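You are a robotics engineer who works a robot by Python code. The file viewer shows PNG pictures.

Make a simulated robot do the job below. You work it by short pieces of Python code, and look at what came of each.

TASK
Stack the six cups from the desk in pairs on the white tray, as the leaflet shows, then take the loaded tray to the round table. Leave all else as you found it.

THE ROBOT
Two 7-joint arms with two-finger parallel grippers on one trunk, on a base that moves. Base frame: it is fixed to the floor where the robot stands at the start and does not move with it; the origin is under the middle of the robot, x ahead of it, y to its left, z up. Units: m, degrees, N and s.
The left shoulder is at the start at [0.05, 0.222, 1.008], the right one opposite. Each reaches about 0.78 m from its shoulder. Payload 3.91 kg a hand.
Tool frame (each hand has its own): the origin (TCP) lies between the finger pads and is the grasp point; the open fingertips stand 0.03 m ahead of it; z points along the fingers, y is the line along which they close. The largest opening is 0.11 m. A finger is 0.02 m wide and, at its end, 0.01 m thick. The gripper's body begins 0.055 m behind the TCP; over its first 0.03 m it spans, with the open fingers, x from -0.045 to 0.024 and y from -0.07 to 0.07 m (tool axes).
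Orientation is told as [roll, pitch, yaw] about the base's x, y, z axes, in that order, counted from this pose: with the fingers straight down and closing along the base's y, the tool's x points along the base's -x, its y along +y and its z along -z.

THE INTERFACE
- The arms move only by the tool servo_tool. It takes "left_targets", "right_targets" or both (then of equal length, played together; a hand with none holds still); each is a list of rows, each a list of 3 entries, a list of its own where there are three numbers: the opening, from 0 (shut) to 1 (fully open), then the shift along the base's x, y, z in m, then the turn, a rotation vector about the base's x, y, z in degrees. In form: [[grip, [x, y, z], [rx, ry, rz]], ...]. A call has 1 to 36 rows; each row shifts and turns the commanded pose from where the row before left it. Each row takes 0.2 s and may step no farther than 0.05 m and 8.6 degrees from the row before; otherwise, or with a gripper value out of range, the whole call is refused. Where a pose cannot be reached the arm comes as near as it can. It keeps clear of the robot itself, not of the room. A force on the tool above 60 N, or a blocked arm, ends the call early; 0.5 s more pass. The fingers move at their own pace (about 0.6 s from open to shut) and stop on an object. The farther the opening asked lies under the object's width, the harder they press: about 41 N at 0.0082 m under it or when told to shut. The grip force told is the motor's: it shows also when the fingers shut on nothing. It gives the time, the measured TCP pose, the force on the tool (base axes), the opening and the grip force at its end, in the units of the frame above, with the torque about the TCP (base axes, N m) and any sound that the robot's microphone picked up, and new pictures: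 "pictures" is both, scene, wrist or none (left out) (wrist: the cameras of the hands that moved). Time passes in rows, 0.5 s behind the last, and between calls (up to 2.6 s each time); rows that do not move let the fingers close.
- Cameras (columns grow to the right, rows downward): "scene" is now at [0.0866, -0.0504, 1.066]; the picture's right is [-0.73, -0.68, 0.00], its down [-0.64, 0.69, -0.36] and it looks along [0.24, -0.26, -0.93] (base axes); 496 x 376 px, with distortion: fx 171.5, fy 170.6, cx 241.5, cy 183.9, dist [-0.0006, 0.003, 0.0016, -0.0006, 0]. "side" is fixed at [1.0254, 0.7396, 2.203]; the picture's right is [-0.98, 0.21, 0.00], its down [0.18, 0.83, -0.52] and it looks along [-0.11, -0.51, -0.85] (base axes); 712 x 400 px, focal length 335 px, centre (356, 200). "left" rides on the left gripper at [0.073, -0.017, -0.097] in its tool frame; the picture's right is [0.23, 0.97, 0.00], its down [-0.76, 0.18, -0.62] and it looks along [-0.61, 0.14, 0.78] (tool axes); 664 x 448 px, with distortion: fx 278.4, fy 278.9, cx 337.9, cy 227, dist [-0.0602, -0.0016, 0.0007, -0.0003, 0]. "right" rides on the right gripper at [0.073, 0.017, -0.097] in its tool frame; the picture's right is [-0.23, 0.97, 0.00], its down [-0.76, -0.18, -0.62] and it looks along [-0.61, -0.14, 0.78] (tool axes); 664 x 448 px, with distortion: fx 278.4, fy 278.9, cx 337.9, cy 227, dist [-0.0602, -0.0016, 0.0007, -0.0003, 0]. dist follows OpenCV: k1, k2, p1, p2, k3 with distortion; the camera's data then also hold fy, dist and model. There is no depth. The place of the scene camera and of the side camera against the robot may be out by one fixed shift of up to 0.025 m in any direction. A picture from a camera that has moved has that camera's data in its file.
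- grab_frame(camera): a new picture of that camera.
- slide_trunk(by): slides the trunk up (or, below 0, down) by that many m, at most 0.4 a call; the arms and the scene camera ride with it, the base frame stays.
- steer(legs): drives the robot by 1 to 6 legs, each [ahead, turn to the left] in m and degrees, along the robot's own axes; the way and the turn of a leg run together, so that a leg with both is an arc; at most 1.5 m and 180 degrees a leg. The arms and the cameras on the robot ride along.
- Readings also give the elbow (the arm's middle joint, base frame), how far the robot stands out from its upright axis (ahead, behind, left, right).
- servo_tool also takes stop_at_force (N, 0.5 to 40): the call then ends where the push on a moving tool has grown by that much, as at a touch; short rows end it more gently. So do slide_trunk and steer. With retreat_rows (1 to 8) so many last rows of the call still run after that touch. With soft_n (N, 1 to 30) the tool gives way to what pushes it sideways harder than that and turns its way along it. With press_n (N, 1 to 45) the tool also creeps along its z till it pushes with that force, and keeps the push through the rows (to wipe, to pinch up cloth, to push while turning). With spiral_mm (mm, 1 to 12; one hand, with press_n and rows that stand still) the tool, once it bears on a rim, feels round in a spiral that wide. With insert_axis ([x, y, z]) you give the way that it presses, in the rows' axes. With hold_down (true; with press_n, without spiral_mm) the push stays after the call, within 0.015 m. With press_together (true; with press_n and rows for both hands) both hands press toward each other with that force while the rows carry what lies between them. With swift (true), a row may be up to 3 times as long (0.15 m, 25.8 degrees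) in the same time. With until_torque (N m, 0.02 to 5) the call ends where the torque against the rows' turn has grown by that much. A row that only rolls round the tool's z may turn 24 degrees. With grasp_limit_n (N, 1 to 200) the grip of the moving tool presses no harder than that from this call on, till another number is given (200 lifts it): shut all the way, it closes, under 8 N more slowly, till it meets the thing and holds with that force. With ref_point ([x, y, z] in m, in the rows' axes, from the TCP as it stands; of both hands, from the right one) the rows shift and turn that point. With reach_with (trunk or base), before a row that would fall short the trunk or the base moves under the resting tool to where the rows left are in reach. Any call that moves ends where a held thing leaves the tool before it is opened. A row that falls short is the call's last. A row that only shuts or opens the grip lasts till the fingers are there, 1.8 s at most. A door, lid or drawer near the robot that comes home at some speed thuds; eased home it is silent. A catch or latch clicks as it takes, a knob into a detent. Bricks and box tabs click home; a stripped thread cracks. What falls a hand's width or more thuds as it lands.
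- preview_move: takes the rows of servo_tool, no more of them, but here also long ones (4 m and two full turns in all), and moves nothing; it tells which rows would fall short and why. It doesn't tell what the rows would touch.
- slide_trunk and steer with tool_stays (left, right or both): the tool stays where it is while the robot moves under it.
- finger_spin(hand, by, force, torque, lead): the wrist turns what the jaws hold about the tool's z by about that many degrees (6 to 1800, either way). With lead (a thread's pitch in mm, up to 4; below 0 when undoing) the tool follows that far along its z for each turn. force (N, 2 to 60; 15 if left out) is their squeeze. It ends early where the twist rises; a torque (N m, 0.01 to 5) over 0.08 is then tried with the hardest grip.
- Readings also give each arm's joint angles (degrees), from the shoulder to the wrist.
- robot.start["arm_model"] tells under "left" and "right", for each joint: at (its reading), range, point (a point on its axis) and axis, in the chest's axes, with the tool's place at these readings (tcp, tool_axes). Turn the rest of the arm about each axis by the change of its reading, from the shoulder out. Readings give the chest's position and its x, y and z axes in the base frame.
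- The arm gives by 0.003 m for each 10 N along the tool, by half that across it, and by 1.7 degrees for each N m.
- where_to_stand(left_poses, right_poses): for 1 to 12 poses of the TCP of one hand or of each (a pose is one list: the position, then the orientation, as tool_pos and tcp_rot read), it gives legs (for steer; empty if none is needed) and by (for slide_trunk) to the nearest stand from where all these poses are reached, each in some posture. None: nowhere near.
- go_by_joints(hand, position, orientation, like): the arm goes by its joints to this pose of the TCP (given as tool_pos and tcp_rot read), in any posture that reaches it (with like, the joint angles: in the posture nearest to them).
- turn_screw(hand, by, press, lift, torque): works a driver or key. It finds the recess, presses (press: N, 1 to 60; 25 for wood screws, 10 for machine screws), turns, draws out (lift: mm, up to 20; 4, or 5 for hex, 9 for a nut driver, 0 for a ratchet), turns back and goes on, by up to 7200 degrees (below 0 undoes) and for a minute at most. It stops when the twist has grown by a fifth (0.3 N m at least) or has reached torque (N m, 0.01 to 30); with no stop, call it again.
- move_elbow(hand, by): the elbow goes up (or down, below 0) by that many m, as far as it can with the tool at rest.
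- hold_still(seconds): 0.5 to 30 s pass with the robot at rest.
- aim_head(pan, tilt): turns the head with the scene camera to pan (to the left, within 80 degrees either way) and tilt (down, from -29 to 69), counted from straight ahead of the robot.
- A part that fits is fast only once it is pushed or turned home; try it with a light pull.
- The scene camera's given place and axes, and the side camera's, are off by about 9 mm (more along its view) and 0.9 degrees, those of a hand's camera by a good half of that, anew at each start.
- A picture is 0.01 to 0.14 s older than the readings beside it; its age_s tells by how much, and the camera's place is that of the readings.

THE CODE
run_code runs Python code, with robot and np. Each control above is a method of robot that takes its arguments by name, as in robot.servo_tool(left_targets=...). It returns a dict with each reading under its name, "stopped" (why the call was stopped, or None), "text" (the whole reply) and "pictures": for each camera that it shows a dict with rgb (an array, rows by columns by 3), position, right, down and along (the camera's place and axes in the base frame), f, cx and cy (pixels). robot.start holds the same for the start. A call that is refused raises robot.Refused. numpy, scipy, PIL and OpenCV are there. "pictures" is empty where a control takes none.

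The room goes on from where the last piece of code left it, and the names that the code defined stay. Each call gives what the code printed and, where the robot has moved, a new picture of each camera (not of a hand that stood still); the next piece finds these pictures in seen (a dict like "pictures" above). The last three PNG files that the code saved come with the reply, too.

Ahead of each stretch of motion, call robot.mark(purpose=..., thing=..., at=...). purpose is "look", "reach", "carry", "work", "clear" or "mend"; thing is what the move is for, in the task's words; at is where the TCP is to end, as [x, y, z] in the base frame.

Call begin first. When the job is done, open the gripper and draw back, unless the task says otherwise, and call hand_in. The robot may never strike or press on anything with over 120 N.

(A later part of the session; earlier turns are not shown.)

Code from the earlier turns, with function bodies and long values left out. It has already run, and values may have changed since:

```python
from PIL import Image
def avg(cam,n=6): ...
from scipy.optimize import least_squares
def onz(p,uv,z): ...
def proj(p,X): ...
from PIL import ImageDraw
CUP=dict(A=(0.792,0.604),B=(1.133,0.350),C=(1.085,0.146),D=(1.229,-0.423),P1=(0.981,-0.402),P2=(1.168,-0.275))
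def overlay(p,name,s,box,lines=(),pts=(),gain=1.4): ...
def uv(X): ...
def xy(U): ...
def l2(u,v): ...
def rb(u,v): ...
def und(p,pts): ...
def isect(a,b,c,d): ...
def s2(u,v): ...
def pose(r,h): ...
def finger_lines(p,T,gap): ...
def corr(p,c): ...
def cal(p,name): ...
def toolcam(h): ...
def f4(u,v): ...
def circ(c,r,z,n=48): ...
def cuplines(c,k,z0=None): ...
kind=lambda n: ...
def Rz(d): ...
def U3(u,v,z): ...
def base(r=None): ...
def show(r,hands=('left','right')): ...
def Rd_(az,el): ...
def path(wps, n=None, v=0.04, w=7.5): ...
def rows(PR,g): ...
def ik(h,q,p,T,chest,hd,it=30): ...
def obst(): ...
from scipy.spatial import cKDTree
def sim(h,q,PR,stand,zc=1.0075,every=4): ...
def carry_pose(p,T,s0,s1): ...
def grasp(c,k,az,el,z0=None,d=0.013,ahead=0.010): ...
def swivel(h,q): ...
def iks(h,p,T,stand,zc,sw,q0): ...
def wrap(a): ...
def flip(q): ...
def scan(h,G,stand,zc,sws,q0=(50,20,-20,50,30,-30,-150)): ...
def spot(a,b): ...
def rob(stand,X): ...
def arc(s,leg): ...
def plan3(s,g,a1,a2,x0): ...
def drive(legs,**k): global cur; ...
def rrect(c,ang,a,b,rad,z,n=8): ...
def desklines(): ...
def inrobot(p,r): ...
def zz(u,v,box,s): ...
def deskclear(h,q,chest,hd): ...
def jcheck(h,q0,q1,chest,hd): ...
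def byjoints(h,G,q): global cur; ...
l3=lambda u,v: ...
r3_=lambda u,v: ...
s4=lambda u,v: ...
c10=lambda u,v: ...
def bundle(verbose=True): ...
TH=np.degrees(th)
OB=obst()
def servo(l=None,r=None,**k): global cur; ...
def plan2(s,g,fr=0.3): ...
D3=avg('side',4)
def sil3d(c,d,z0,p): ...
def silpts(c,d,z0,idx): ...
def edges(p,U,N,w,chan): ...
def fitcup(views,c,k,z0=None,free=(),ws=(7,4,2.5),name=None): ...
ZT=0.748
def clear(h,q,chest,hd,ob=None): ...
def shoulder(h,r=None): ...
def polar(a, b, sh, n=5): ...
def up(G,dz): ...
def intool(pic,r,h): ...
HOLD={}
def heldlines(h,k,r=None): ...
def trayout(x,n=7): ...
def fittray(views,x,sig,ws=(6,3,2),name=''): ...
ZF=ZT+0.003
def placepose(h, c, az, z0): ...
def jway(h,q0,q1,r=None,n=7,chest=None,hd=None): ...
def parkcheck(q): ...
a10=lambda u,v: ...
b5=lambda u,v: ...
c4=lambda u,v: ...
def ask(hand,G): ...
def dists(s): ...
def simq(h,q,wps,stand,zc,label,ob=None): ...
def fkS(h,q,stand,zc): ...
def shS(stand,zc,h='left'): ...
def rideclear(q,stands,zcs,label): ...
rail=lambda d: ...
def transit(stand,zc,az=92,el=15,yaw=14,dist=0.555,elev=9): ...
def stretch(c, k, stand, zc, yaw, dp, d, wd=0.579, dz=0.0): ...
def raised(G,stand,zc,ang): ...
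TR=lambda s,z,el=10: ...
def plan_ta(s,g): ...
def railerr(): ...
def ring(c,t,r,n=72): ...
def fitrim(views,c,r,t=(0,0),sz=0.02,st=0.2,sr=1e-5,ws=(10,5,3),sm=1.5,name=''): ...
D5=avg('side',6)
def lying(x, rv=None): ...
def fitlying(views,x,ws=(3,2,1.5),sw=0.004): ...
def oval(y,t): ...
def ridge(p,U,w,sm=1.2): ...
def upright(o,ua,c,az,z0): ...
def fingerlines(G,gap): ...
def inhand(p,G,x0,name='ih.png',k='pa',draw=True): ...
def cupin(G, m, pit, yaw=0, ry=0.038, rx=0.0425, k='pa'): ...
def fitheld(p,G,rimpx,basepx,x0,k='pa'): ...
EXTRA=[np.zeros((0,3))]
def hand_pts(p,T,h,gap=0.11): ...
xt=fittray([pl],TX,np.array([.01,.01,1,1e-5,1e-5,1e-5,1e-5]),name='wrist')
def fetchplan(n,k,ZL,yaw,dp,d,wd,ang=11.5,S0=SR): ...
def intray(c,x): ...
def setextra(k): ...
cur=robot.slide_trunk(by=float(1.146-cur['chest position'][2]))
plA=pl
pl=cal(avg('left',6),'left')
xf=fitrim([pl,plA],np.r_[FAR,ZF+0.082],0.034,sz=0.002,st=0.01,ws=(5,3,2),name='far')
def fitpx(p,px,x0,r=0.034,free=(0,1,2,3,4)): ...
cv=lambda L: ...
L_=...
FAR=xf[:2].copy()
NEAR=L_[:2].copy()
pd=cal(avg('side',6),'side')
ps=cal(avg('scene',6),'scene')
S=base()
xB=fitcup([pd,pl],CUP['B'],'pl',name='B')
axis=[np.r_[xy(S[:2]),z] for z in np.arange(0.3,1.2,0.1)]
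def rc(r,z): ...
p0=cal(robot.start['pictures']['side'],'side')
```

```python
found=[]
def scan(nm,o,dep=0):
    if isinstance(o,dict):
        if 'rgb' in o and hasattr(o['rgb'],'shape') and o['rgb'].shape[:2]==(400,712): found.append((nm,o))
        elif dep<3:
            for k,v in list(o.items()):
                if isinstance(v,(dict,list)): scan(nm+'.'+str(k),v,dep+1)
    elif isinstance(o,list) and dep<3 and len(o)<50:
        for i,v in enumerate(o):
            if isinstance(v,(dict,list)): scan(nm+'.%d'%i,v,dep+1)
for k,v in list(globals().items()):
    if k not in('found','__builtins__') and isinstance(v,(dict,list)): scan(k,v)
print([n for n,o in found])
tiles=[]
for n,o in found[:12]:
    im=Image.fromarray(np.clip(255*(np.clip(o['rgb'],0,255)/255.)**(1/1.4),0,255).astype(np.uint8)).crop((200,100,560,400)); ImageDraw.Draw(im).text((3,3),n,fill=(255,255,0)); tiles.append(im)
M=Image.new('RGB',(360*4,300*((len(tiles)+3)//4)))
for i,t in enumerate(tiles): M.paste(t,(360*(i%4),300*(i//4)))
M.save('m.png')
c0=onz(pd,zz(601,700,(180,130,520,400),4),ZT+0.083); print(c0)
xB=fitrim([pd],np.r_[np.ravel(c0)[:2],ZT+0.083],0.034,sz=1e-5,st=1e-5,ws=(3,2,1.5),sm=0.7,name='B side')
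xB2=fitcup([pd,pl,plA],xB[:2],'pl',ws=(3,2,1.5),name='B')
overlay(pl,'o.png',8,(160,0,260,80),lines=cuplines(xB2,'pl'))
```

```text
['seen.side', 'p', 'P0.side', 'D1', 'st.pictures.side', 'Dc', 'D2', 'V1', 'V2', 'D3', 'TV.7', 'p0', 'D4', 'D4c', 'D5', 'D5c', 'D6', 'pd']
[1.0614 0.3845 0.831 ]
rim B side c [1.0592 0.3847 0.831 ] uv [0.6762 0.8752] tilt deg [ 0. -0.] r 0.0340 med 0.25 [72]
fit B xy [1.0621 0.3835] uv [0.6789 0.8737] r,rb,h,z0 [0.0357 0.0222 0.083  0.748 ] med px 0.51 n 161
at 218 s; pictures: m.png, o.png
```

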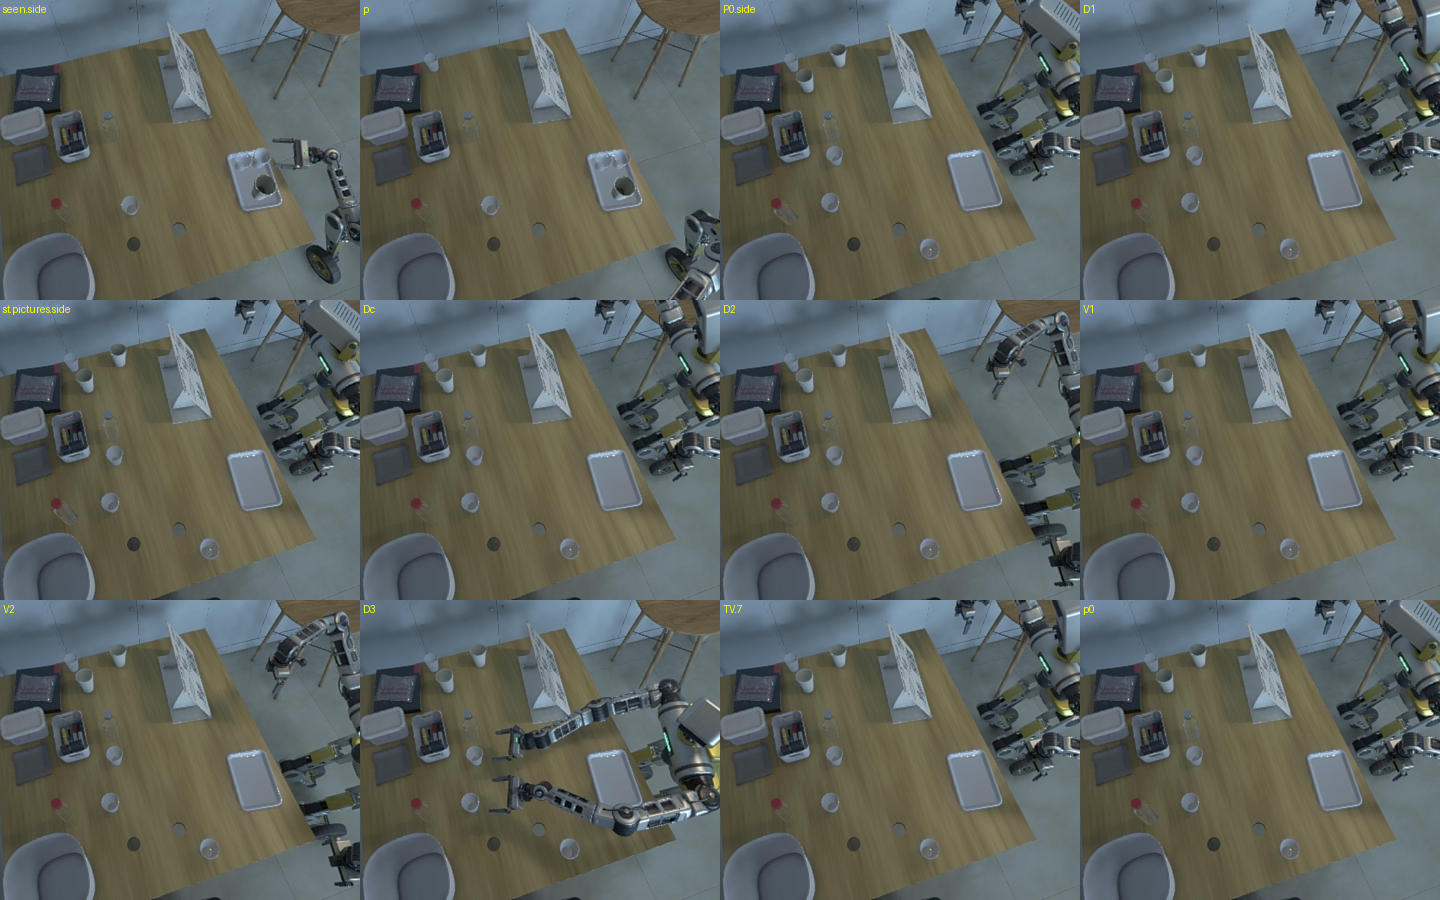

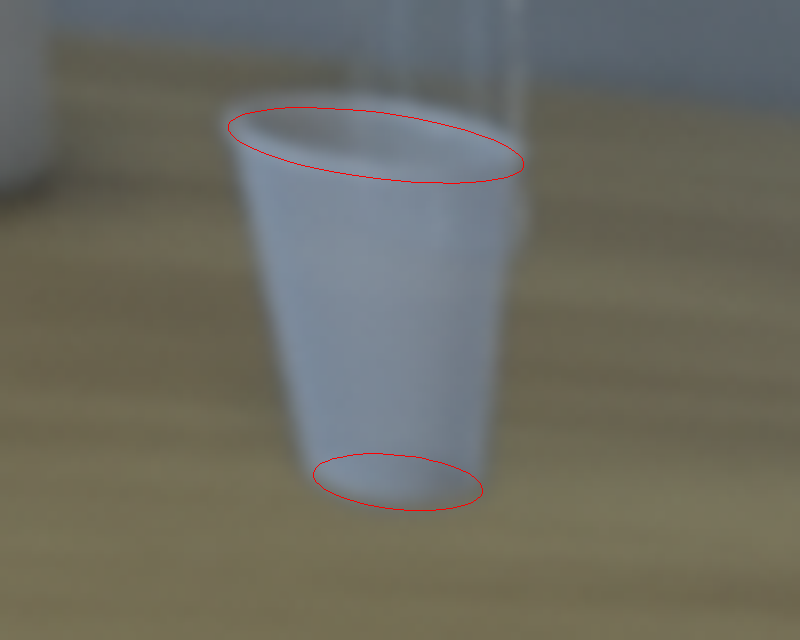

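```python
tiles=[]
for n,o in [f for f in found if f[0] in('D3','D4','D5','D6')]:
    im=Image.fromarray(np.clip(255*(np.clip(o['rgb'],0,255)/255.)**(1/1.4),0,255).astype(np.uint8)).crop((200,100,560,400)).resize((720,600),Image.LANCZOS); ImageDraw.Draw(im).text((3,3),n+' '+str({k:o[k] for k in o if k in('time','age_s')}),fill=(255,255,0)); tiles.append(im)
M=Image.new('RGB',(1440,1200))
for i,t in enumerate(tiles): M.paste(t,(720*(i%2),600*(i//2)))
M.save('m.png')
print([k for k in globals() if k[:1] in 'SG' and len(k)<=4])
for k in ('S1','S2','S3','S4','ST','SB','SA'):
    if k in globals(): print(k,globals()[k] if not isinstance(globals()[k],dict) else 'pic')
```

```text
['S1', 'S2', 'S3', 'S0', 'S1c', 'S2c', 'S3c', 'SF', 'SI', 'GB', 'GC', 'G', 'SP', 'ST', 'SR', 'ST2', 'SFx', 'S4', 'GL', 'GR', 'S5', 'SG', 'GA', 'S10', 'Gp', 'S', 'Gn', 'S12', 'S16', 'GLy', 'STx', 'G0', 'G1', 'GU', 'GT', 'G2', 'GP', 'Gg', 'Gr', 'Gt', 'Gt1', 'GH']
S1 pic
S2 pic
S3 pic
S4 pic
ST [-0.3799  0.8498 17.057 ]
at 218 s; pictures: m.png
```

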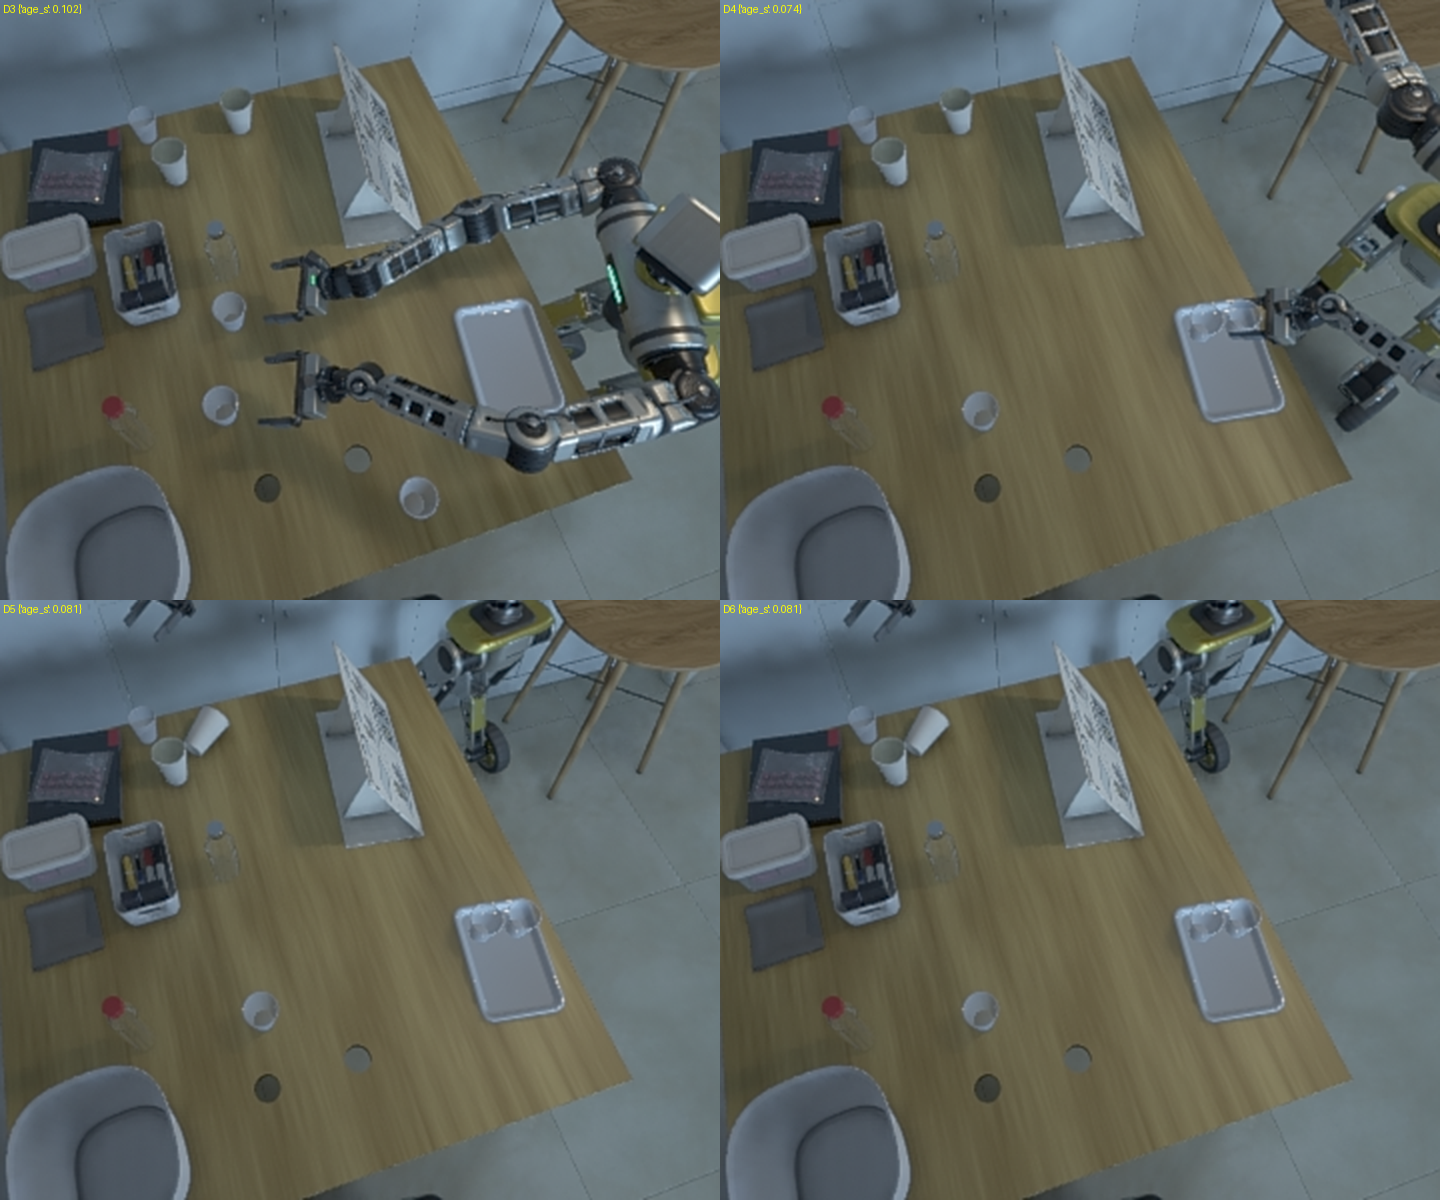

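```python
CUP['B']=np.array([1.0605,0.3828])
OB['near']=np.vstack([circ(NEAR,0.0357,0.850,24),circ(NEAR,0.031,0.81,24)]); OB['cups']=np.vstack([circ(FAR,0.0357,0.834,24),circ(FAR,0.03,0.79,24)])
OB['bin']=np.vstack([circ(xy([1.0,1.05]),0.16,z,32) for z in (0.8,0.9,1.0)]); OB['red']=np.vstack([circ(xy([0.925,0.825]),0.035,z,12) for z in (0.8,0.85,0.9,0.95,1.0)])
OB['B']=circ(CUP['B'],0.0357,0.831,24)
tc=uv(xt[:2]); HT=-3.0-TH; print(tc,HT)
TS=np.r_[tc-0.51*np.array([np.cos(np.radians(HT)),np.sin(np.radians(HT))]),HT]; SB=arc(TS,[0.178,-55]); print(TS,SB)
S=base(); ZC=cur['chest position'][2]; G=pose(cur,'left'); q0=np.array(cur['left_joint angles'])
def legstands(s,legs,n=12):
    out=[s]
    for l in legs:
        s0=out[-1]; out+=[arc(s0,[l[0]*f,l[1]*f]) for f in np.linspace(0,1,n+1)[1:]]
    return out
for fr in (0.2,0.35,0.5):
    lg=plan2(S,SB,fr); ss=np.array(legstands(S,lg)); print(fr,np.round(lg,2).tolist(),'leg dist %.3f'%np.linalg.norm(ss[:,:2]-[0.059,1.142],axis=1).min(),'hmax',ss[:,2].max())
lg=plan2(S,SB,0.35); ss=legstands(S,lg)
for az in (-5,5,12):
    Gg=grasp(CUP['B'],'pl',az,44,d=0.005,ahead=0.017); Gpre=(Gg[0]-0.04*Gg[1][:,2]+[0,0,0.06],Gg[1]); G1=carry_pose(*Gpre,SB,S)
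    W=[G,(G[0]+[0.01,0,0.06],G[1])]+polar((G[0]+[0.05,0.01,0.11],Rd_(-22,20)),G1,shS(S,ZC),3)
    q=simq('left',q0,W,S,ZC,'pre az%d'%az); rideclear(q,ss,[ZC]*len(ss),'ride')
    q=simq('left',q,[Gpre,Gg],SB,ZC,'grasp'); 
    HOLD['left']=(Gg[1].T@(np.r_[CUP['B'],ZT]-Gg[0]),Gg[1].T@np.array([0,0,1.]))
    for az2 in (0,8):
        GP=placepose('left',FAR,az2,ZF+0.020); GH=up(GP,0.12); GH1=carry_pose(*GH,TS,SB)
        q2=simq('left',q,[Gg]+polar(up(Gg,0.07),GH1,shS(SB,ZC),3),SB,ZC,'  retract %d'%az2); s2=legstands(SB,[[-0.178,55]]); rideclear(q2,s2,[ZC]*len(s2),'  ride')
        q2=simq('left',q2,[GH,GP],TS,ZC,'  nest')
```

```text
[0.132  0.9023] -8.442973359790306
[-0.3725  0.9771 -8.443 ] [ -0.2339   0.8766 -63.443 ]
0.2 [[0.09, 24.75], [0.35, -7.55]] leg dist 0.383 hmax -55.88808724014628
0.35 [[0.15, 27.32], [0.29, -10.12]] leg dist 0.384 hmax -53.31895254840932
0.5 [[0.22, 29.9], [0.22, -12.7]] leg dist 0.385 hmax -50.742646135723575
pre az-5         15 [  21.   49.   35.   62.   14.  -64. -167.] sw 22 err 0.000 lim 5 step 11 {'leaflet': 0.27, 'bottle': 0.466, 'cups': 0.094, 'pcup': 0.034, 'near': 0.043, 'bin': 0.4, 'red': 0.502, 'B': 0.268, 'cab': 1.113, 'desk': 0.108}
ride             {'leaflet': 0.325, 'bottle': 0.267, 'cups': 0.12, 'pcup': 0.04, 'near': 0.136, 'bin': 0.186, 'red': 0.231, 'B': 0.067, 'cab': 1.124, 'desk': 0.148}
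grasp            5 [  32.   49.   28.   34.   13.  -42. -172.] sw 19 err 0.000 lim 0 step 9 {'leaflet': 0.319, 'bottle': 0.264, 'cups': 0.116, 'pcup': 0.043, 'near': 0.134, 'bin': 0.162, 'red': 0.203, 'B': 0.021, 'cab': 1.121, 'desk': 0.06}
  retract 0      31 [  42.  -23.  -37.   80.  -25.  -95. -137.] sw 10 err 0.000 lim 0 step 6 {'leaflet': -0.043, 'bottle': 0.105, 'cups': 0.061, 'pcup': 0.044, 'near': 0.066, 'bin': 0.16, 'red': 0.202, 'B': 0.021, 'cab': 0.612, 'desk': 0.06}
  ride           {'leaflet': 0.142, 'bottle': 0.492, 'cups': 0.119, 'pcup': 0.081, 'near': 0.067, 'bin': 0.671, 'red': 0.697, 'B': 0.472, 'cab': 0.618, 'desk': 0.157}
  nest           5 [  33.  -19.  -41.   72.  -28.  -80. -128.] sw 9 err 0.000 lim 0 step 5 {'leaflet': 0.21, 'bottle': 0.521, 'cups': 0.02, 'pcup': 0.025, 'near': 0.017, 'bin': 0.67, 'red': 0.708, 'B': 0.459, 'cab': 1.077, 'desk': 0.083}
  retract 8      31 [  47.  -23.  -40.   75.  -25.  -99. -127.] sw 16 err 0.001 lim 0 step 6 {'leaflet': -0.043, 'bottle': 0.101, 'cups': 0.063, 'pcup': 0.047, 'near': 0.075, 'bin': 0.16, 'red': 0.202, 'B': 0.021, 'cab': 0.606, 'desk': 0.06}
  ride           {'leaflet': 0.14, 'bottle': 0.491, 'cups': 0.119, 'pcup': 0.08, 'near': 0.074, 'bin': 0.68, 'red': 0.699, 'B': 0.478, 'cab': 0.612, 'desk': 0.171}
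  nest           5 [  37.  -20.  -45.   66.  -27.  -85. -117.] sw 15 err 0.000 lim 0 step 5 {'leaflet': 0.21, 'bottle': 0.514, 'cups': 0.019, 'pcup': 0.026, 'near': 0.019, 'bin': 0.68, 'red': 0.7, 'B': 0.46, 'cab': 1.061, 'desk': 0.083}
pre az5          14 [  27.   46.   32.   61.    1.  -67. -156.] sw 18 err 0.000 lim 16 step 10 {'leaflet': 0.271, 'bottle': 0.46, 'cups': 0.094, 'pcup': 0.034, 'near': 0.043, 'bin': 0.412, 'red': 0.5, 'B': 0.26, 'cab': 1.114, 'desk': 0.108}
ride             {'leaflet': 0.296, 'bottle': 0.263, 'cups': 0.105, 'pcup': 0.037, 'near': 0.125, 'bin': 0.198, 'red': 0.221, 'B': 0.067, 'cab': 1.105, 'desk': 0.148}
grasp            5 [  37.   47.   26.   31.   -2.  -44. -155.] sw 16 err 0.000 lim 16 step 9 {'leaflet': 0.296, 'bottle': 0.258, 'cups': 0.105, 'pcup': 0.045, 'near': 0.124, 'bin': 0.172, 'red': 0.194, 'B': 0.021, 'cab': 1.105, 'desk': 0.06}
  retract 0      31 [  42.  -23.  -37.   80.  -25.  -95. -137.] sw 10 err 0.000 lim 0 step 6 {'leaflet': -0.042, 'bottle': 0.1, 'cups': 0.059, 'pcup': 0.049, 'near': 0.068, 'bin': 0.17, 'red': 0.192, 'B': 0.021, 'cab': 0.612, 'desk': 0.06}
  ride           {'leaflet': 0.142, 'bottle': 0.492, 'cups': 0.119, 'pcup': 0.081, 'near': 0.067, 'bin': 0.671, 'red': 0.697, 'B': 0.472, 'cab': 0.618, 'desk': 0.157}
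  nest           5 [  33.  -19.  -41.   72.  -28.  -80. -128.] sw 9 err 0.000 lim 0 step 5 {'leaflet': 0.21, 'bottle': 0.521, 'cups': 0.02, 'pcup': 0.025, 'near': 0.017, 'bin': 0.67, 'red': 0.708, 'B': 0.459, 'cab': 1.077, 'desk': 0.083}
  retract 8      31 [  47.  -23.  -40.   75.  -25.  -99. -127.] sw 16 err 0.001 lim 0 step 6 {'leaflet': -0.043, 'bottle': 0.096, 'cups': 0.062, 'pcup': 0.052, 'near': 0.073, 'bin': 0.17, 'red': 0.192, 'B': 0.021, 'cab': 0.606, 'desk': 0.06}
  ride           {'leaflet': 0.141, 'bottle': 0.491, 'cups': 0.119, 'pcup': 0.08, 'near': 0.074, 'bin': 0.68, 'red': 0.7, 'B': 0.478, 'cab': 0.612, 'desk': 0.171}
  nest           5 [  37.  -20.  -45.   66.  -27.  -85. -117.] sw 15 err 0.000 lim 0 step 5 {'leaflet': 0.21, 'bottle': 0.514, 'cups': 0.019, 'pcup': 0.026, 'near': 0.019, 'bin': 0.68, 'red': 0.7, 'B': 0.46, 'cab': 1.061, 'desk': 0.083}
pre az12         14 [  32.   45.   30.   58.   -7.  -68. -149.] sw 15 err 0.000 lim 23 step 11 {'leaflet': 0.272, 'bottle': 0.454, 'cups': 0.094, 'pcup': 0.034, 'near': 0.043, 'bin': 0.421, 'red': 0.491, 'B': 0.251, 'cab': 1.114, 'desk': 0.108}
ride             {'leaflet': 0.277, 'bottle': 0.255, 'cups': 0.101, 'pcup': 0.04, 'near': 0.123, 'bin': 0.207, 'red': 0.213, 'B': 0.067, 'cab': 1.088, 'desk': 0.148}
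grasp            5 [  42.   47.   24.   26.  -12.  -44. -144.] sw 13 err 0.000 lim 23 step 9 {'leaflet': 0.277, 'bottle': 0.251, 'cups': 0.101, 'pcup': 0.054, 'near': 0.122, 'bin': 0.18, 'red': 0.185, 'B': 0.021, 'cab': 1.088, 'desk': 0.06}
  retract 0      31 [  42.  -23.  -37.   80.  -25.  -95. -137.] sw 10 err 0.000 lim 0 step 7 {'leaflet': -0.041, 'bottle': 0.096, 'cups': 0.06, 'pcup': 0.057, 'near': 0.069, 'bin': 0.178, 'red': 0.184, 'B': 0.021, 'cab': 0.612, 'desk': 0.06}
  ride           {'leaflet': 0.142, 'bottle': 0.492, 'cups': 0.119, 'pcup': 0.081, 'near': 0.067, 'bin': 0.671, 'red': 0.697, 'B': 0.472, 'cab': 0.618, 'desk': 0.157}
  nest           5 [  33.  -19.  -41.   72.  -28.  -80. -128.] sw 9 err 0.000 lim 0 step 5 {'leaflet': 0.21, 'bottle': 0.521, 'cups': 0.02, 'pcup': 0.025, 'near': 0.017, 'bin': 0.67, 'red': 0.708, 'B': 0.459, 'cab': 1.077, 'desk': 0.083}
  retract 8      31 [  47.  -23.  -40.   75.  -25.  -99. -127.] sw 16 err 0.001 lim 0 step 7 {'leaflet': -0.04, 'bottle': 0.092, 'cups': 0.063, 'pcup': 0.059, 'near': 0.073, 'bin': 0.178, 'red': 0.184, 'B': 0.021, 'cab': 0.606, 'desk': 0.06}
  ride           {'leaflet': 0.141, 'bottle': 0.491, 'cups': 0.119, 'pcup': 0.08, 'near': 0.074, 'bin': 0.68, 'red': 0.7, 'B': 0.478, 'cab': 0.612, 'desk': 0.171}
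  nest           5 [  37.  -20.  -45.   66.  -27.  -85. -117.] sw 15 err 0.000 lim 0 step 5 {'leaflet': 0.21, 'bottle': 0.514, 'cups': 0.019, 'pcup': 0.026, 'near': 0.019, 'bin': 0.68, 'red': 0.7, 'B': 0.46, 'cab': 1.061, 'desk': 0.083}
at 218 s; pictures: none, as the robot has not moved
```

```python
D3c=cal(D3,'side') 
for nm in ('S1','S2','S3','S4','S5','S10','S12','S16','SG'):
    o=globals().get(nm)
    if isinstance(o,dict) and 'position' in o: print(nm,uv(o['position']),o['position'][2],np.degrees(np.arctan2(o['along'][1],o['along'][0]))-TH)
    elif o is not None: print(nm,type(o),o if isinstance(o,np.ndarray) and o.size<5 else '')
for k,v in list(globals().items()):
    if isinstance(v,dict) and 'robot x, y, heading' in v: print(k,v['time'],base(v),v['chest position'][2])
a=onz(D3c,(200+617/2,100+172/2),1.0075); b=onz(D3c,(200+705/2,100+395/2),1.0075); print(uv(a),uv(b),np.linalg.norm(a-b))
def bodylines(s,zc):
    def box(x0,x1,y,z): return np.array([np.r_[xy(rob(s,p)[0]),z] for p in ([x0,-y],[x1,-y],[x1,y],[x0,y],[x0,-y])])
    return [box(-0.12,0.10,0.15,zc-0.38),box(-0.12,0.08,0.09,zc-0.28),box(-0.12,0.08,0.09,zc-0.05)]
SC=np.array([-0.2332,-0.0167,-81.3])
overlay(cal(D5,'side'),'o.png',7,(395,10,505,200),lines=bodylines(SC,1.149))
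overlay(pd,'o2.png',5,(480,180,712,400),lines=bodylines(S,ZC))
```

```text
S1 [-0.2544  0.5512] 1.1452 -17.390243322234273
S2 [-0.3654  0.4702] 1.1239 -85.38439215675726
S3 [-0.2746  0.6529] 1.1238 32.55283164660853
S4 [-0.2023  1.0201] 1.1238 25.043489285022332
S5 [0.0061 0.9571] 1.1255 22.55136039280189
S10 [-0.2748  0.9719] 1.2796555050931788 54.18131136309849
S12 [-0.1908  0.2898] 1.2652545340608214 -43.230737075815796
S16 [-0.1301 -0.1355] 1.2650552238003219 -44.14986449130534
SG <class 'numpy.ndarray'> [-0.1514  0.923  24.    ]
st 0.0 [-0.4158  0.5914 -5.443 ] 1.0075
cur 218.5 [ -0.4431   1.26   -80.643 ] 1.1482
r2 16.4 [ -0.3459   0.9793 -12.743 ] 1.0091
r3 25.7 [ -0.3458   0.9793 -12.743 ] 1.0077
r4 35.7 [ -0.1435   0.9236 -15.443 ] 1.0098
[-0.1721  0.6678] [-0.0724  1.1296] 0.4724366558090021
at 218 s; pictures: o.png, o2.png
```

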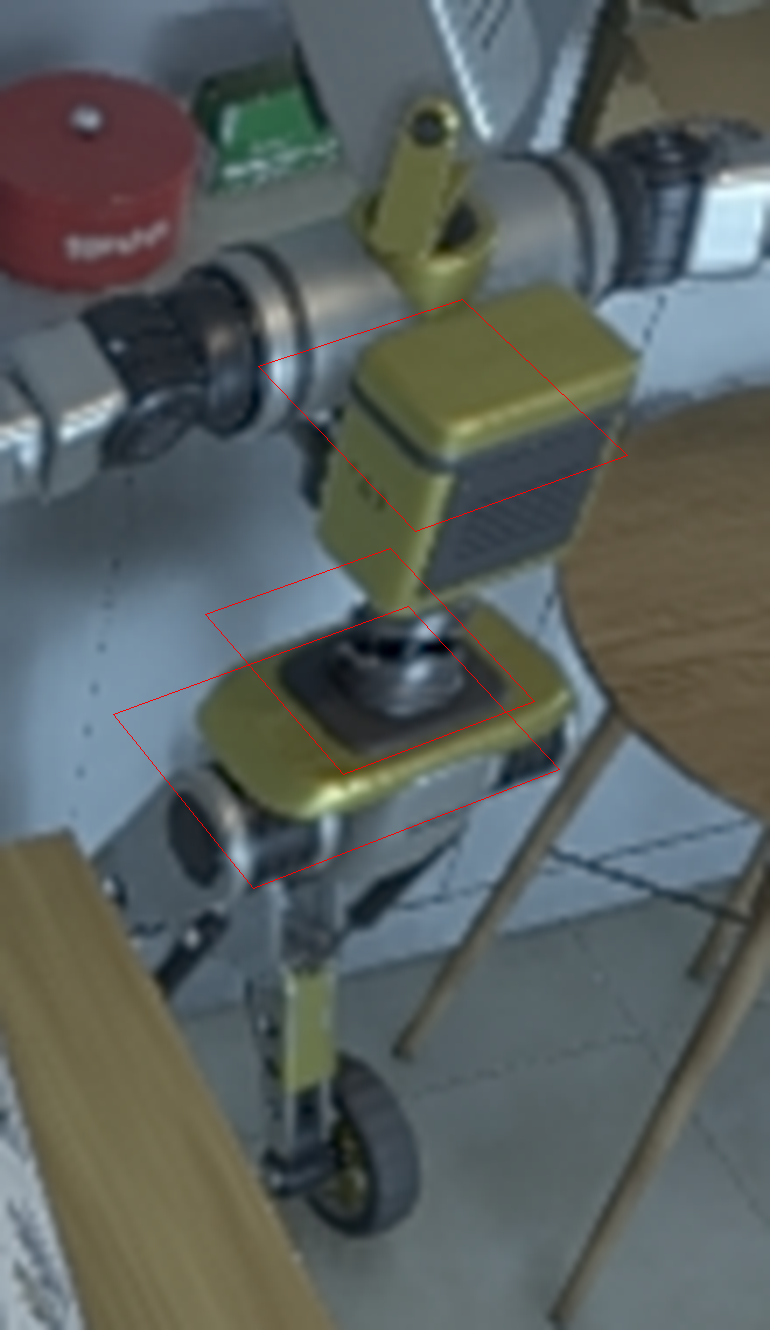

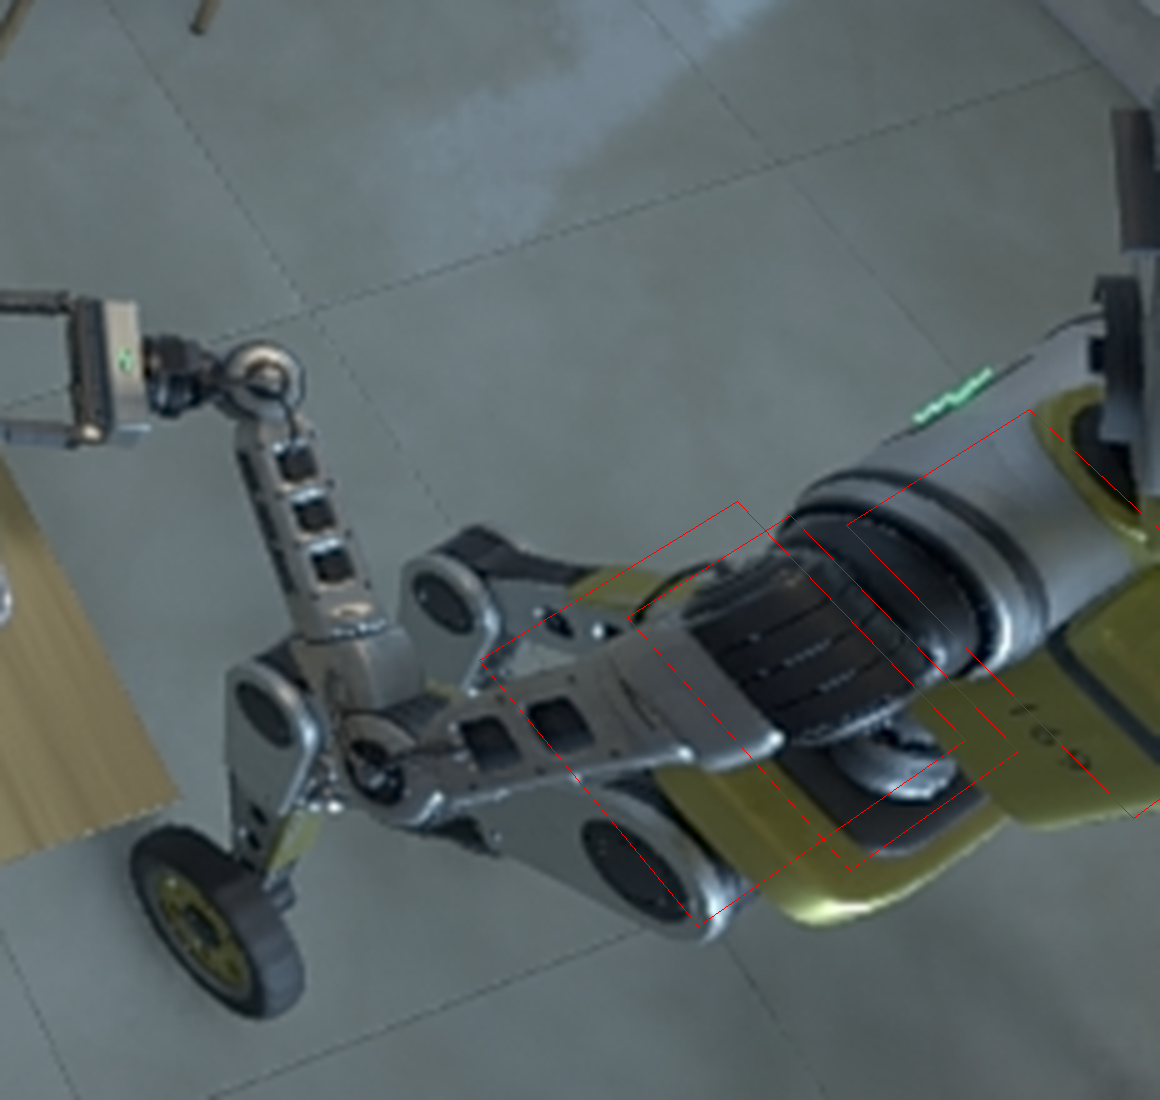

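```python
ZB=1.05
SB=np.array([-0.155,0.875,-25.0]); lg=plan2(S,SB,0.5); ss=legstands(S,lg); print(np.round(lg,2).tolist(),'leg dist %.3f'%np.linalg.norm(np.array(ss)[:,:2]-[0.059,1.142],axis=1).min())
lb=plan2(SB,TS,0.5); print('back',np.round(lb,2).tolist()); lb1=[[-0.235,HT-SB[2]]]; TS1=arc(SB,lb1[0]); print(TS1)
for azr,yaw in ((26,15),(32,15),(26,25)):
    GD=transit(S,ZB,az=azr,el=44,yaw=yaw,dist=0.562,elev=3); GD1=up(GD,ZC-ZB); print('---',azr,yaw,uv(GD[0]),GD[0][2])
    W=[G,(G[0]+[0.0,0,0.06],Rd_(-25,12)),GD1]
    q=simq('left',q0,W,S,ZC,'drive pose'); rideclear(q,[S]*8,np.linspace(ZC,ZB,8),'down'); rideclear(q,ss,[ZB]*len(ss),'ride')
    G1=fkS('left',q,SB,ZB)
    Gg=grasp(CUP['B'],'pl',0,44,d=0.005,ahead=0.017); Gpre=(Gg[0]-0.02*Gg[1][:,2]+[0,0,0.055],Gg[1])
    q=simq('left',q,polar(G1,Gpre,shS(SB,ZB),3),SB,ZB,'pre'); q=simq('left',q,[Gpre,Gg],SB,ZB,'grasp')
    HOLD['left']=(Gg[1].T@(np.r_[CUP['B'],ZT]-Gg[0]),Gg[1].T@np.array([0,0,1.])); setextra('pl'); obB=OB.pop('B')
    Gl=(Gg[0]+np.r_[xy([-0.03,-0.04])-xy([0,0]),0.15],Gg[1])
    q=simq('left',q,[Gg,up(Gg,0.05),Gl],SB,ZB,'lift'); s2=legstands(SB,lb1); rideclear(q,s2,[ZB]*len(s2),'back')
    G2=fkS('left',q,TS1,ZB); print(uv(G2[0]))
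    GP=placepose('left',FAR,3,ZF+0.020); GH=up(GP,0.08)
    q=simq('left',q,polar(G2,up(GH,0.055),shS(TS1,ZB),3)+[GH],TS1,ZB,'hover'); q=simq('left',q,[GH,GP],TS1,ZB,'nest')
    OB['B']=obB; EXTRA[0]=np.zeros((0,3))
```

```text
[[0.25, 27.1], [0.25, 28.54]] leg dist 0.342
back [[-0.12, -8.56], [-0.12, 25.12]]
[-0.3793  0.9424 -8.443 ]
--- 26 15 [0.2141 0.7018] 0.947427717021325
drive pose       12 [  70.   27.    2.   42.   -6.  -70. -163.] sw 7 err 0.000 lim 9 step 18 {'leaflet': 0.16, 'bottle': 0.445, 'cups': 0.094, 'pcup': 0.034, 'near': 0.043, 'bin': 0.626, 'red': 0.617, 'B': 0.433, 'cab': 0.95, 'desk': 0.108}
down             {'leaflet': 0.117, 'bottle': 0.426, 'cups': 0.12, 'pcup': 0.101, 'near': 0.12, 'bin': 0.625, 'red': 0.616, 'B': 0.397, 'cab': 0.95, 'desk': 0.169}
ride             {'leaflet': 0.098, 'bottle': 0.275, 'cups': 0.12, 'pcup': 0.032, 'near': 0.105, 'bin': 0.123, 'red': 0.245, 'B': 0.091, 'cab': 0.95, 'desk': 0.169}
pre              8 [  68.    8.   -5.   43.   -9.  -67. -158.] sw 8 err 0.000 lim 9 step 3 {'leaflet': 0.319, 'bottle': 0.265, 'cups': 0.117, 'pcup': 0.032, 'near': 0.136, 'bin': 0.122, 'red': 0.195, 'B': 0.051, 'cab': 1.118, 'desk': 0.129}
grasp            4 [  69.    8.   -6.   26.  -10.  -53. -154.] sw 8 err 0.000 lim 14 step 6 {'leaflet': 0.319, 'bottle': 0.262, 'cups': 0.115, 'pcup': 0.03, 'near': 0.135, 'bin': 0.167, 'red': 0.198, 'B': 0.022, 'cab': 1.118, 'desk': 0.06}
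lift             7 [  78.    4.   -7.   40.  -11.  -75. -156.] sw 7 err 0.000 lim 15 step 5 {'leaflet': 0.284, 'bottle': 0.235, 'cups': 0.119, 'pcup': 0.036, 'near': 0.137, 'bin': 0.166, 'red': 0.183, 'cab': 1.078, 'desk': 0.0}
back             {'leaflet': 0.284, 'bottle': 0.235, 'cups': 0.139, 'pcup': 0.059, 'near': 0.151, 'bin': 0.21, 'red': 0.208, 'cab': 1.078, 'desk': 0.148}
[0.3898 1.1274]
hover            14 [  49.  -21.  -34.   85.  -22. -105. -140.] sw 13 err 0.000 lim 0 step 5 {'leaflet': 0.227, 'bottle': 0.484, 'cups': 0.022, 'pcup': 0.045, 'near': 0.026, 'bin': 0.404, 'red': 0.51, 'cab': 1.071, 'desk': 0.101}
nest             4 [  40.  -17.  -38.   85.  -23.  -96. -135.] sw 12 err 0.000 lim 2 step 3 {'leaflet': 0.21, 'bottle': 0.518, 'cups': 0.008, 'pcup': 0.026, 'near': 0.013, 'bin': 0.666, 'red': 0.687, 'cab': 1.071, 'desk': 0.021}
--- 32 15 [0.2687 0.7497] 0.947427717021325
drive pose       13 [  69.   32.    5.   42.   -7.  -70. -163.] sw 6 err 0.000 lim 9 step 17 {'leaflet': 0.154, 'bottle': 0.434, 'cups': 0.094, 'pcup': 0.034, 'near': 0.043, 'bin': 0.558, 'red': 0.561, 'B': 0.378, 'cab': 0.996, 'desk': 0.108}
down             {'leaflet': 0.129, 'bottle': 0.415, 'cups': 0.122, 'pcup': 0.084, 'near': 0.124, 'bin': 0.557, 'red': 0.56, 'B': 0.336, 'cab': 0.996, 'desk': 0.169}
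ride             {'leaflet': 0.129, 'bottle': 0.307, 'cups': 0.122, 'pcup': 0.033, 'near': 0.12, 'bin': 0.133, 'red': 0.274, 'B': 0.102, 'cab': 0.996, 'desk': 0.169}
pre              10 [  68.    8.   -4.   43.  -10.  -67. -158.] sw 7 err 0.000 lim 9 step 3 {'leaflet': 0.318, 'bottle': 0.265, 'cups': 0.116, 'pcup': 0.032, 'near': 0.135, 'bin': 0.119, 'red': 0.196, 'B': 0.05, 'cab': 1.118, 'desk': 0.129}
grasp            4 [  69.    8.   -5.   26.  -11.  -53. -154.] sw 7 err 0.000 lim 14 step 6 {'leaflet': 0.318, 'bottle': 0.262, 'cups': 0.114, 'pcup': 0.029, 'near': 0.134, 'bin': 0.167, 'red': 0.198, 'B': 0.022, 'cab': 1.118, 'desk': 0.06}
lift             7 [  78.    4.   -6.   40.  -12.  -75. -156.] sw 7 err 0.000 lim 14 step 5 {'leaflet': 0.284, 'bottle': 0.235, 'cups': 0.118, 'pcup': 0.036, 'near': 0.137, 'bin': 0.166, 'red': 0.183, 'cab': 1.078, 'desk': 0.0}
back             {'leaflet': 0.284, 'bottle': 0.235, 'cups': 0.138, 'pcup': 0.058, 'near': 0.15, 'bin': 0.21, 'red': 0.208, 'cab': 1.078, 'desk': 0.148}
[0.3898 1.1274]
hover            14 [  49.  -21.  -34.   85.  -22. -105. -140.] sw 13 err 0.000 lim 0 step 5 {'leaflet': 0.227, 'bottle': 0.484, 'cups': 0.022, 'pcup': 0.045, 'near': 0.026, 'bin': 0.404, 'red': 0.51, 'cab': 1.071, 'desk': 0.101}
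nest             4 [  40.  -17.  -38.   85.  -23.  -96. -135.] sw 12 err 0.000 lim 2 step 3 {'leaflet': 0.21, 'bottle': 0.518, 'cups': 0.008, 'pcup': 0.026, 'near': 0.013, 'bin': 0.666, 'red': 0.687, 'cab': 1.071, 'desk': 0.021}
--- 26 25 [0.2276 0.7214] 0.947427717021325
drive pose       12 [  71.   26.    4.   42.  -15.  -72. -154.] sw 5 err 0.000 lim 18 step 17 {'leaflet': 0.152, 'bottle': 0.455, 'cups': 0.094, 'pcup': 0.034, 'near': 0.043, 'bin': 0.608, 'red': 0.607, 'B': 0.42, 'cab': 0.967, 'desk': 0.108}
down             {'leaflet': 0.115, 'bottle': 0.436, 'cups': 0.119, 'pcup': 0.103, 'near': 0.12, 'bin': 0.607, 'red': 0.606, 'B': 0.383, 'cab': 0.967, 'desk': 0.169}
ride             {'leaflet': 0.109, 'bottle': 0.287, 'cups': 0.119, 'pcup': 0.031, 'near': 0.104, 'bin': 0.122, 'red': 0.255, 'B': 0.093, 'cab': 0.967, 'desk': 0.169}
pre              9 [  68.    7.   -2.   43.  -11.  -67. -159.] sw 5 err 0.000 lim 13 step 3 {'leaflet': 0.318, 'bottle': 0.265, 'cups': 0.113, 'pcup': 0.031, 'near': 0.133, 'bin': 0.12, 'red': 0.195, 'B': 0.05, 'cab': 1.118, 'desk': 0.129}
grasp            4 [  69.    7.   -3.   26.  -12.  -53. -155.] sw 5 err 0.000 lim 13 step 6 {'leaflet': 0.318, 'bottle': 0.262, 'cups': 0.112, 'pcup': 0.028, 'near': 0.132, 'bin': 0.167, 'red': 0.198, 'B': 0.022, 'cab': 1.118, 'desk': 0.06}
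lift             7 [  78.    3.   -4.   40.  -13.  -75. -157.] sw 5 err 0.000 lim 14 step 5 {'leaflet': 0.284, 'bottle': 0.235, 'cups': 0.116, 'pcup': 0.035, 'near': 0.135, 'bin': 0.166, 'red': 0.183, 'cab': 1.078, 'desk': 0.0}
back             {'leaflet': 0.284, 'bottle': 0.235, 'cups': 0.136, 'pcup': 0.058, 'near': 0.148, 'bin': 0.21, 'red': 0.208, 'cab': 1.078, 'desk': 0.148}
[0.3898 1.1274]
hover            14 [  49.  -21.  -34.   85.  -22. -105. -140.] sw 13 err 0.000 lim 0 step 5 {'leaflet': 0.227, 'bottle': 0.484, 'cups': 0.022, 'pcup': 0.045, 'near': 0.026, 'bin': 0.404, 'red': 0.51, 'cab': 1.071, 'desk': 0.101}
nest             4 [  40.  -17.  -38.   85.  -23.  -96. -135.] sw 12 err 0.000 lim 2 step 3 {'leaflet': 0.21, 'bottle': 0.518, 'cups': 0.008, 'pcup': 0.026, 'near': 0.013, 'bin': 0.666, 'red': 0.687, 'cab': 1.071, 'desk': 0.021}
at 218 s; pictures: none, as the robot has not moved
```

```python
ZB=1.085
SB=np.array([-0.158,0.872,-32.0]); lg=plan2(S,SB,0.5); ss=legstands(S,lg); print(np.round(lg,2).tolist(),'leg dist %.3f'%np.linalg.norm(np.array(ss)[:,:2]-[0.059,1.142],axis=1).min())
lb1=[[-0.225,HT-SB[2]]]; TS1=arc(SB,lb1[0]); print(TS1)
GD=transit(S,ZB,az=28,el=44,yaw=20,dist=0.565,elev=0); GD1=up(GD,ZC-ZB); print(uv(GD[0]),GD[0][2])
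W=[G,(G[0]+[0.0,0,0.06],Rd_(-25,12)),GD1]
q=simq('left',q0,W,S,ZC,'drive pose'); rideclear(q,[S]*8,np.linspace(ZC,ZB,8),'down'); rideclear(q,ss,[ZB]*len(ss),'ride')
G1=fkS('left',q,SB,ZB); print(uv(G1[0]))
Gg=grasp(CUP['B'],'pl',0,44,d=0.005,ahead=0.017); Gpre=(Gg[0]-0.015*Gg[1][:,2]+[0,0,0.05],Gg[1])
q=simq('left',q,polar(G1,Gpre,shS(SB,ZB),3),SB,ZB,'pre'); q=simq('left',q,[Gpre,Gg],SB,ZB,'grasp')
HOLD['left']=(Gg[1].T@(np.r_[CUP['B'],ZT]-Gg[0]),Gg[1].T@np.array([0,0,1.])); setextra('pl'); obB=OB.pop('B')
Gl=(Gg[0]+np.r_[xy([-0.03,-0.08])-xy([0,0]),0.15],Gg[1])
q=simq('left',q,[Gg,up(Gg,0.05),Gl],SB,ZB,'lift'); s2=legstands(SB,lb1); rideclear(q,s2,[ZB]*len(s2),'back')
G2=fkS('left',q,TS1,ZB); print(uv(G2[0]))
GP=placepose('left',FAR,-2,ZF+0.020); GH=up(GP,0.078)
q=simq('left',q,polar(G2,up(GH,0.055),shS(TS1,ZB),3)+[GH],TS1,ZB,'hover'); q=simq('left',q,[GH,GP],TS1,ZB,'nest'); qN=q.copy()
OB['B']=obB; EXTRA[0]=np.zeros((0,3))
print(robot.preview_move(left_targets=rows(path(W),0.9))['text'][:300])
```

```text
[[0.25, 29.51], [0.25, 19.14]] leg dist 0.346
[-0.3676  0.9492 -8.443 ]
[0.242  0.7239] 0.9530149096127905
drive pose       13 [  68.   29.    4.   40.  -10.  -67. -157.] sw 7 err 0.000 lim 15 step 17 {'leaflet': 0.136, 'bottle': 0.434, 'cups': 0.094, 'pcup': 0.034, 'near': 0.043, 'bin': 0.592, 'red': 0.59, 'B': 0.392, 'cab': 0.97, 'desk': 0.108}
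down             {'leaflet': 0.114, 'bottle': 0.423, 'cups': 0.126, 'pcup': 0.111, 'near': 0.137, 'bin': 0.592, 'red': 0.59, 'B': 0.369, 'cab': 0.97, 'desk': 0.175}
ride             {'leaflet': 0.113, 'bottle': 0.306, 'cups': 0.126, 'pcup': 0.059, 'near': 0.132, 'bin': 0.115, 'red': 0.199, 'B': 0.094, 'cab': 0.97, 'desk': 0.175}
[0.6969 1.032 ]
pre              7 [  57.   16.    0.   53.   -8.  -68. -158.] sw 8 err 0.000 lim 14 step 3 {'leaflet': 0.319, 'bottle': 0.265, 'cups': 0.11, 'pcup': 0.029, 'near': 0.135, 'bin': 0.115, 'red': 0.182, 'B': 0.044, 'cab': 1.118, 'desk': 0.12}
grasp            4 [  57.   16.   -0.   42.   -9.  -56. -156.] sw 9 err 0.000 lim 14 step 4 {'leaflet': 0.319, 'bottle': 0.262, 'cups': 0.107, 'pcup': 0.025, 'near': 0.131, 'bin': 0.167, 'red': 0.199, 'B': 0.021, 'cab': 1.118, 'desk': 0.06}
lift             7 [  70.    9.   -5.   47.  -13.  -76. -154.] sw 7 err 0.000 lim 13 step 4 {'leaflet': 0.255, 'bottle': 0.198, 'cups': 0.107, 'pcup': 0.025, 'near': 0.131, 'bin': 0.167, 'red': 0.183, 'cab': 1.038, 'desk': 0.0}
back             {'leaflet': 0.255, 'bottle': 0.198, 'cups': 0.128, 'pcup': 0.058, 'near': 0.149, 'bin': 0.226, 'red': 0.211, 'cab': 1.038, 'desk': 0.148}
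[0.3906 1.194 ]
hover            16 [  41.  -20.  -35.   89.  -23.  -99. -143.] sw 9 err 0.000 lim 0 step 4 {'leaflet': 0.227, 'bottle': 0.494, 'cups': 0.02, 'pcup': 0.045, 'near': 0.025, 'bin': 0.404, 'red': 0.525, 'cab': 1.079, 'desk': 0.099}
nest             4 [  33.  -16.  -38.   87.  -24.  -89. -138.] sw 9 err 0.000 lim 3 step 3 {'leaflet': 0.21, 'bottle': 0.523, 'cups': 0.007, 'pcup': 0.024, 'near': 0.013, 'bin': 0.666, 'red': 0.687, 'cab': 1.079, 'desk': 0.021}
every row is in reach
at 218 s; pictures: scene, side
```

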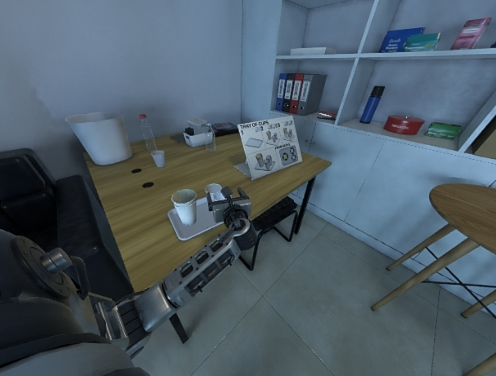

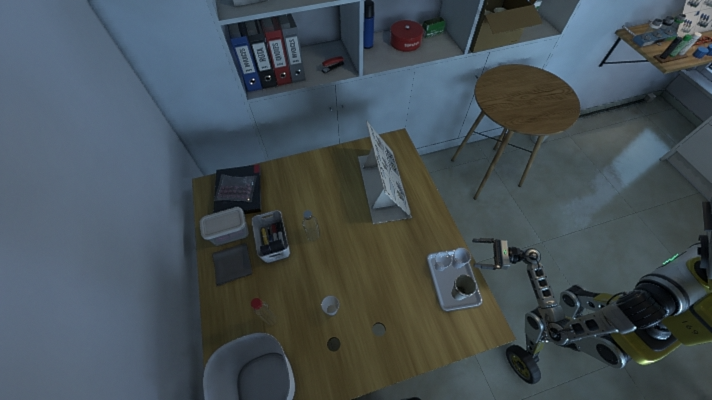

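```python
SB=np.array([-0.175,0.872,-32.0]); lg=plan2(S,SB,0.5); ss=legstands(S,lg)
GD=transit(S,ZB,az=27,el=44,yaw=20,dist=0.570,elev=-2); GD1=up(GD,ZC-ZB)
W=[G,(G[0]+[0.0,0,0.06],Rd_(-25,12)),GD1]
q=simq('left',q0,W,S,ZC,'drive pose'); rideclear(q,[S]*8,np.linspace(ZC,ZB,8),'down'); rideclear(q,ss,[ZB]*len(ss),'ride')
G1=fkS('left',q,SB,ZB); Gpre=up(Gg,0.05)
q=simq('left',q,polar(G1,Gpre,shS(SB,ZB),3),SB,ZB,'pre'); q=simq('left',q,[Gpre,Gg],SB,ZB,'grasp')
robot.mark(purpose="reach",thing="last plastic cup",at=[float(x) for x in Gg[0]])
servo(l=rows(path(W,v=0.035),0.9))
cur=robot.slide_trunk(by=float(ZB-cur['chest position'][2])); show(cur,('left',))
q=np.array(cur['left_joint angles']); S=base(); lg=plan2(S,SB,0.5); ss=legstands(S,lg); print(lg); rideclear(q,ss,[cur['chest position'][2]]*len(ss),'ride')
```

```text
drive pose       13 [  68.   28.    2.   36.  -10.  -63. -156.] sw 8 err 0.000 lim 16 step 17 {'leaflet': 0.125, 'bottle': 0.428, 'cups': 0.094, 'pcup': 0.034, 'near': 0.043, 'bin': 0.603, 'red': 0.597, 'B': 0.392, 'cab': 0.958, 'desk': 0.108}
down             {'leaflet': 0.102, 'bottle': 0.419, 'cups': 0.107, 'pcup': 0.109, 'near': 0.127, 'bin': 0.603, 'red': 0.597, 'B': 0.373, 'cab': 0.958, 'desk': 0.155}
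ride             {'leaflet': 0.097, 'bottle': 0.276, 'cups': 0.107, 'pcup': 0.056, 'near': 0.121, 'bin': 0.126, 'red': 0.203, 'B': 0.074, 'cab': 0.958, 'desk': 0.155}
pre              6 [  65.   16.   -1.   35.   -8.  -58. -158.] sw 8 err 0.000 lim 14 step 3 {'leaflet': 0.32, 'bottle': 0.265, 'cups': 0.127, 'pcup': 0.055, 'near': 0.147, 'bin': 0.126, 'red': 0.182, 'B': 0.033, 'cab': 1.118, 'desk': 0.11}
grasp            4 [  64.   16.   -1.   28.   -9.  -49. -155.] sw 8 err 0.000 lim 14 step 3 {'leaflet': 0.32, 'bottle': 0.262, 'cups': 0.121, 'pcup': 0.048, 'near': 0.141, 'bin': 0.167, 'red': 0.197, 'B': 0.02, 'cab': 1.118, 'desk': 0.06}
t 221.7 stopped None base(desk) [ -0.4431   1.2601 -80.643 ] chest z 1.1478 out [0.716, 0.293, 0.638, 0.563]
  left xyz [0.6369 0.1802 0.9987] uv [0.2364 0.7116] az,el [-33.3  43.7] ytilt 0.1 gap 0.0987 grip 0.1 F [-1.1, 0.0, 0.1]
     q [68.4, 27.4, 1.7, 35.8, -9.9, -63.8, -154.9] elbow uvz [-0.0349  1.0198  1.0677]
  ** left joints allow a turn about the tool's z of [20.0, -340.0]
  ** stops so far 2
t 223.0 stopped None base(desk) [ -0.4431   1.2601 -80.643 ] chest z 1.085 out [0.716, 0.293, 0.637, 0.563]
  left xyz [0.6364 0.1788 0.9364] uv [0.2357 0.7103] az,el [-33.3  43.6] ytilt 0.1 gap 0.0987 grip 0.0 F [0.5, -1.4, -0.2]
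     q [68.4, 27.0, 2.5, 35.8, -10.9, -63.7, -155.1] elbow uvz [-0.0368  1.0173  1.0036]
  ** stops so far 2
[[0.24307164659168326, 26.212818527081467], [0.24307164659168326, 22.43015483271586]]
ride             {'leaflet': 0.096, 'bottle': 0.273, 'cups': 0.109, 'pcup': 0.057, 'near': 0.121, 'bin': 0.128, 'red': 0.2, 'B': 0.078, 'cab': 0.955, 'desk': 0.159}
at 223 s; pictures: scene, right, left, side
```

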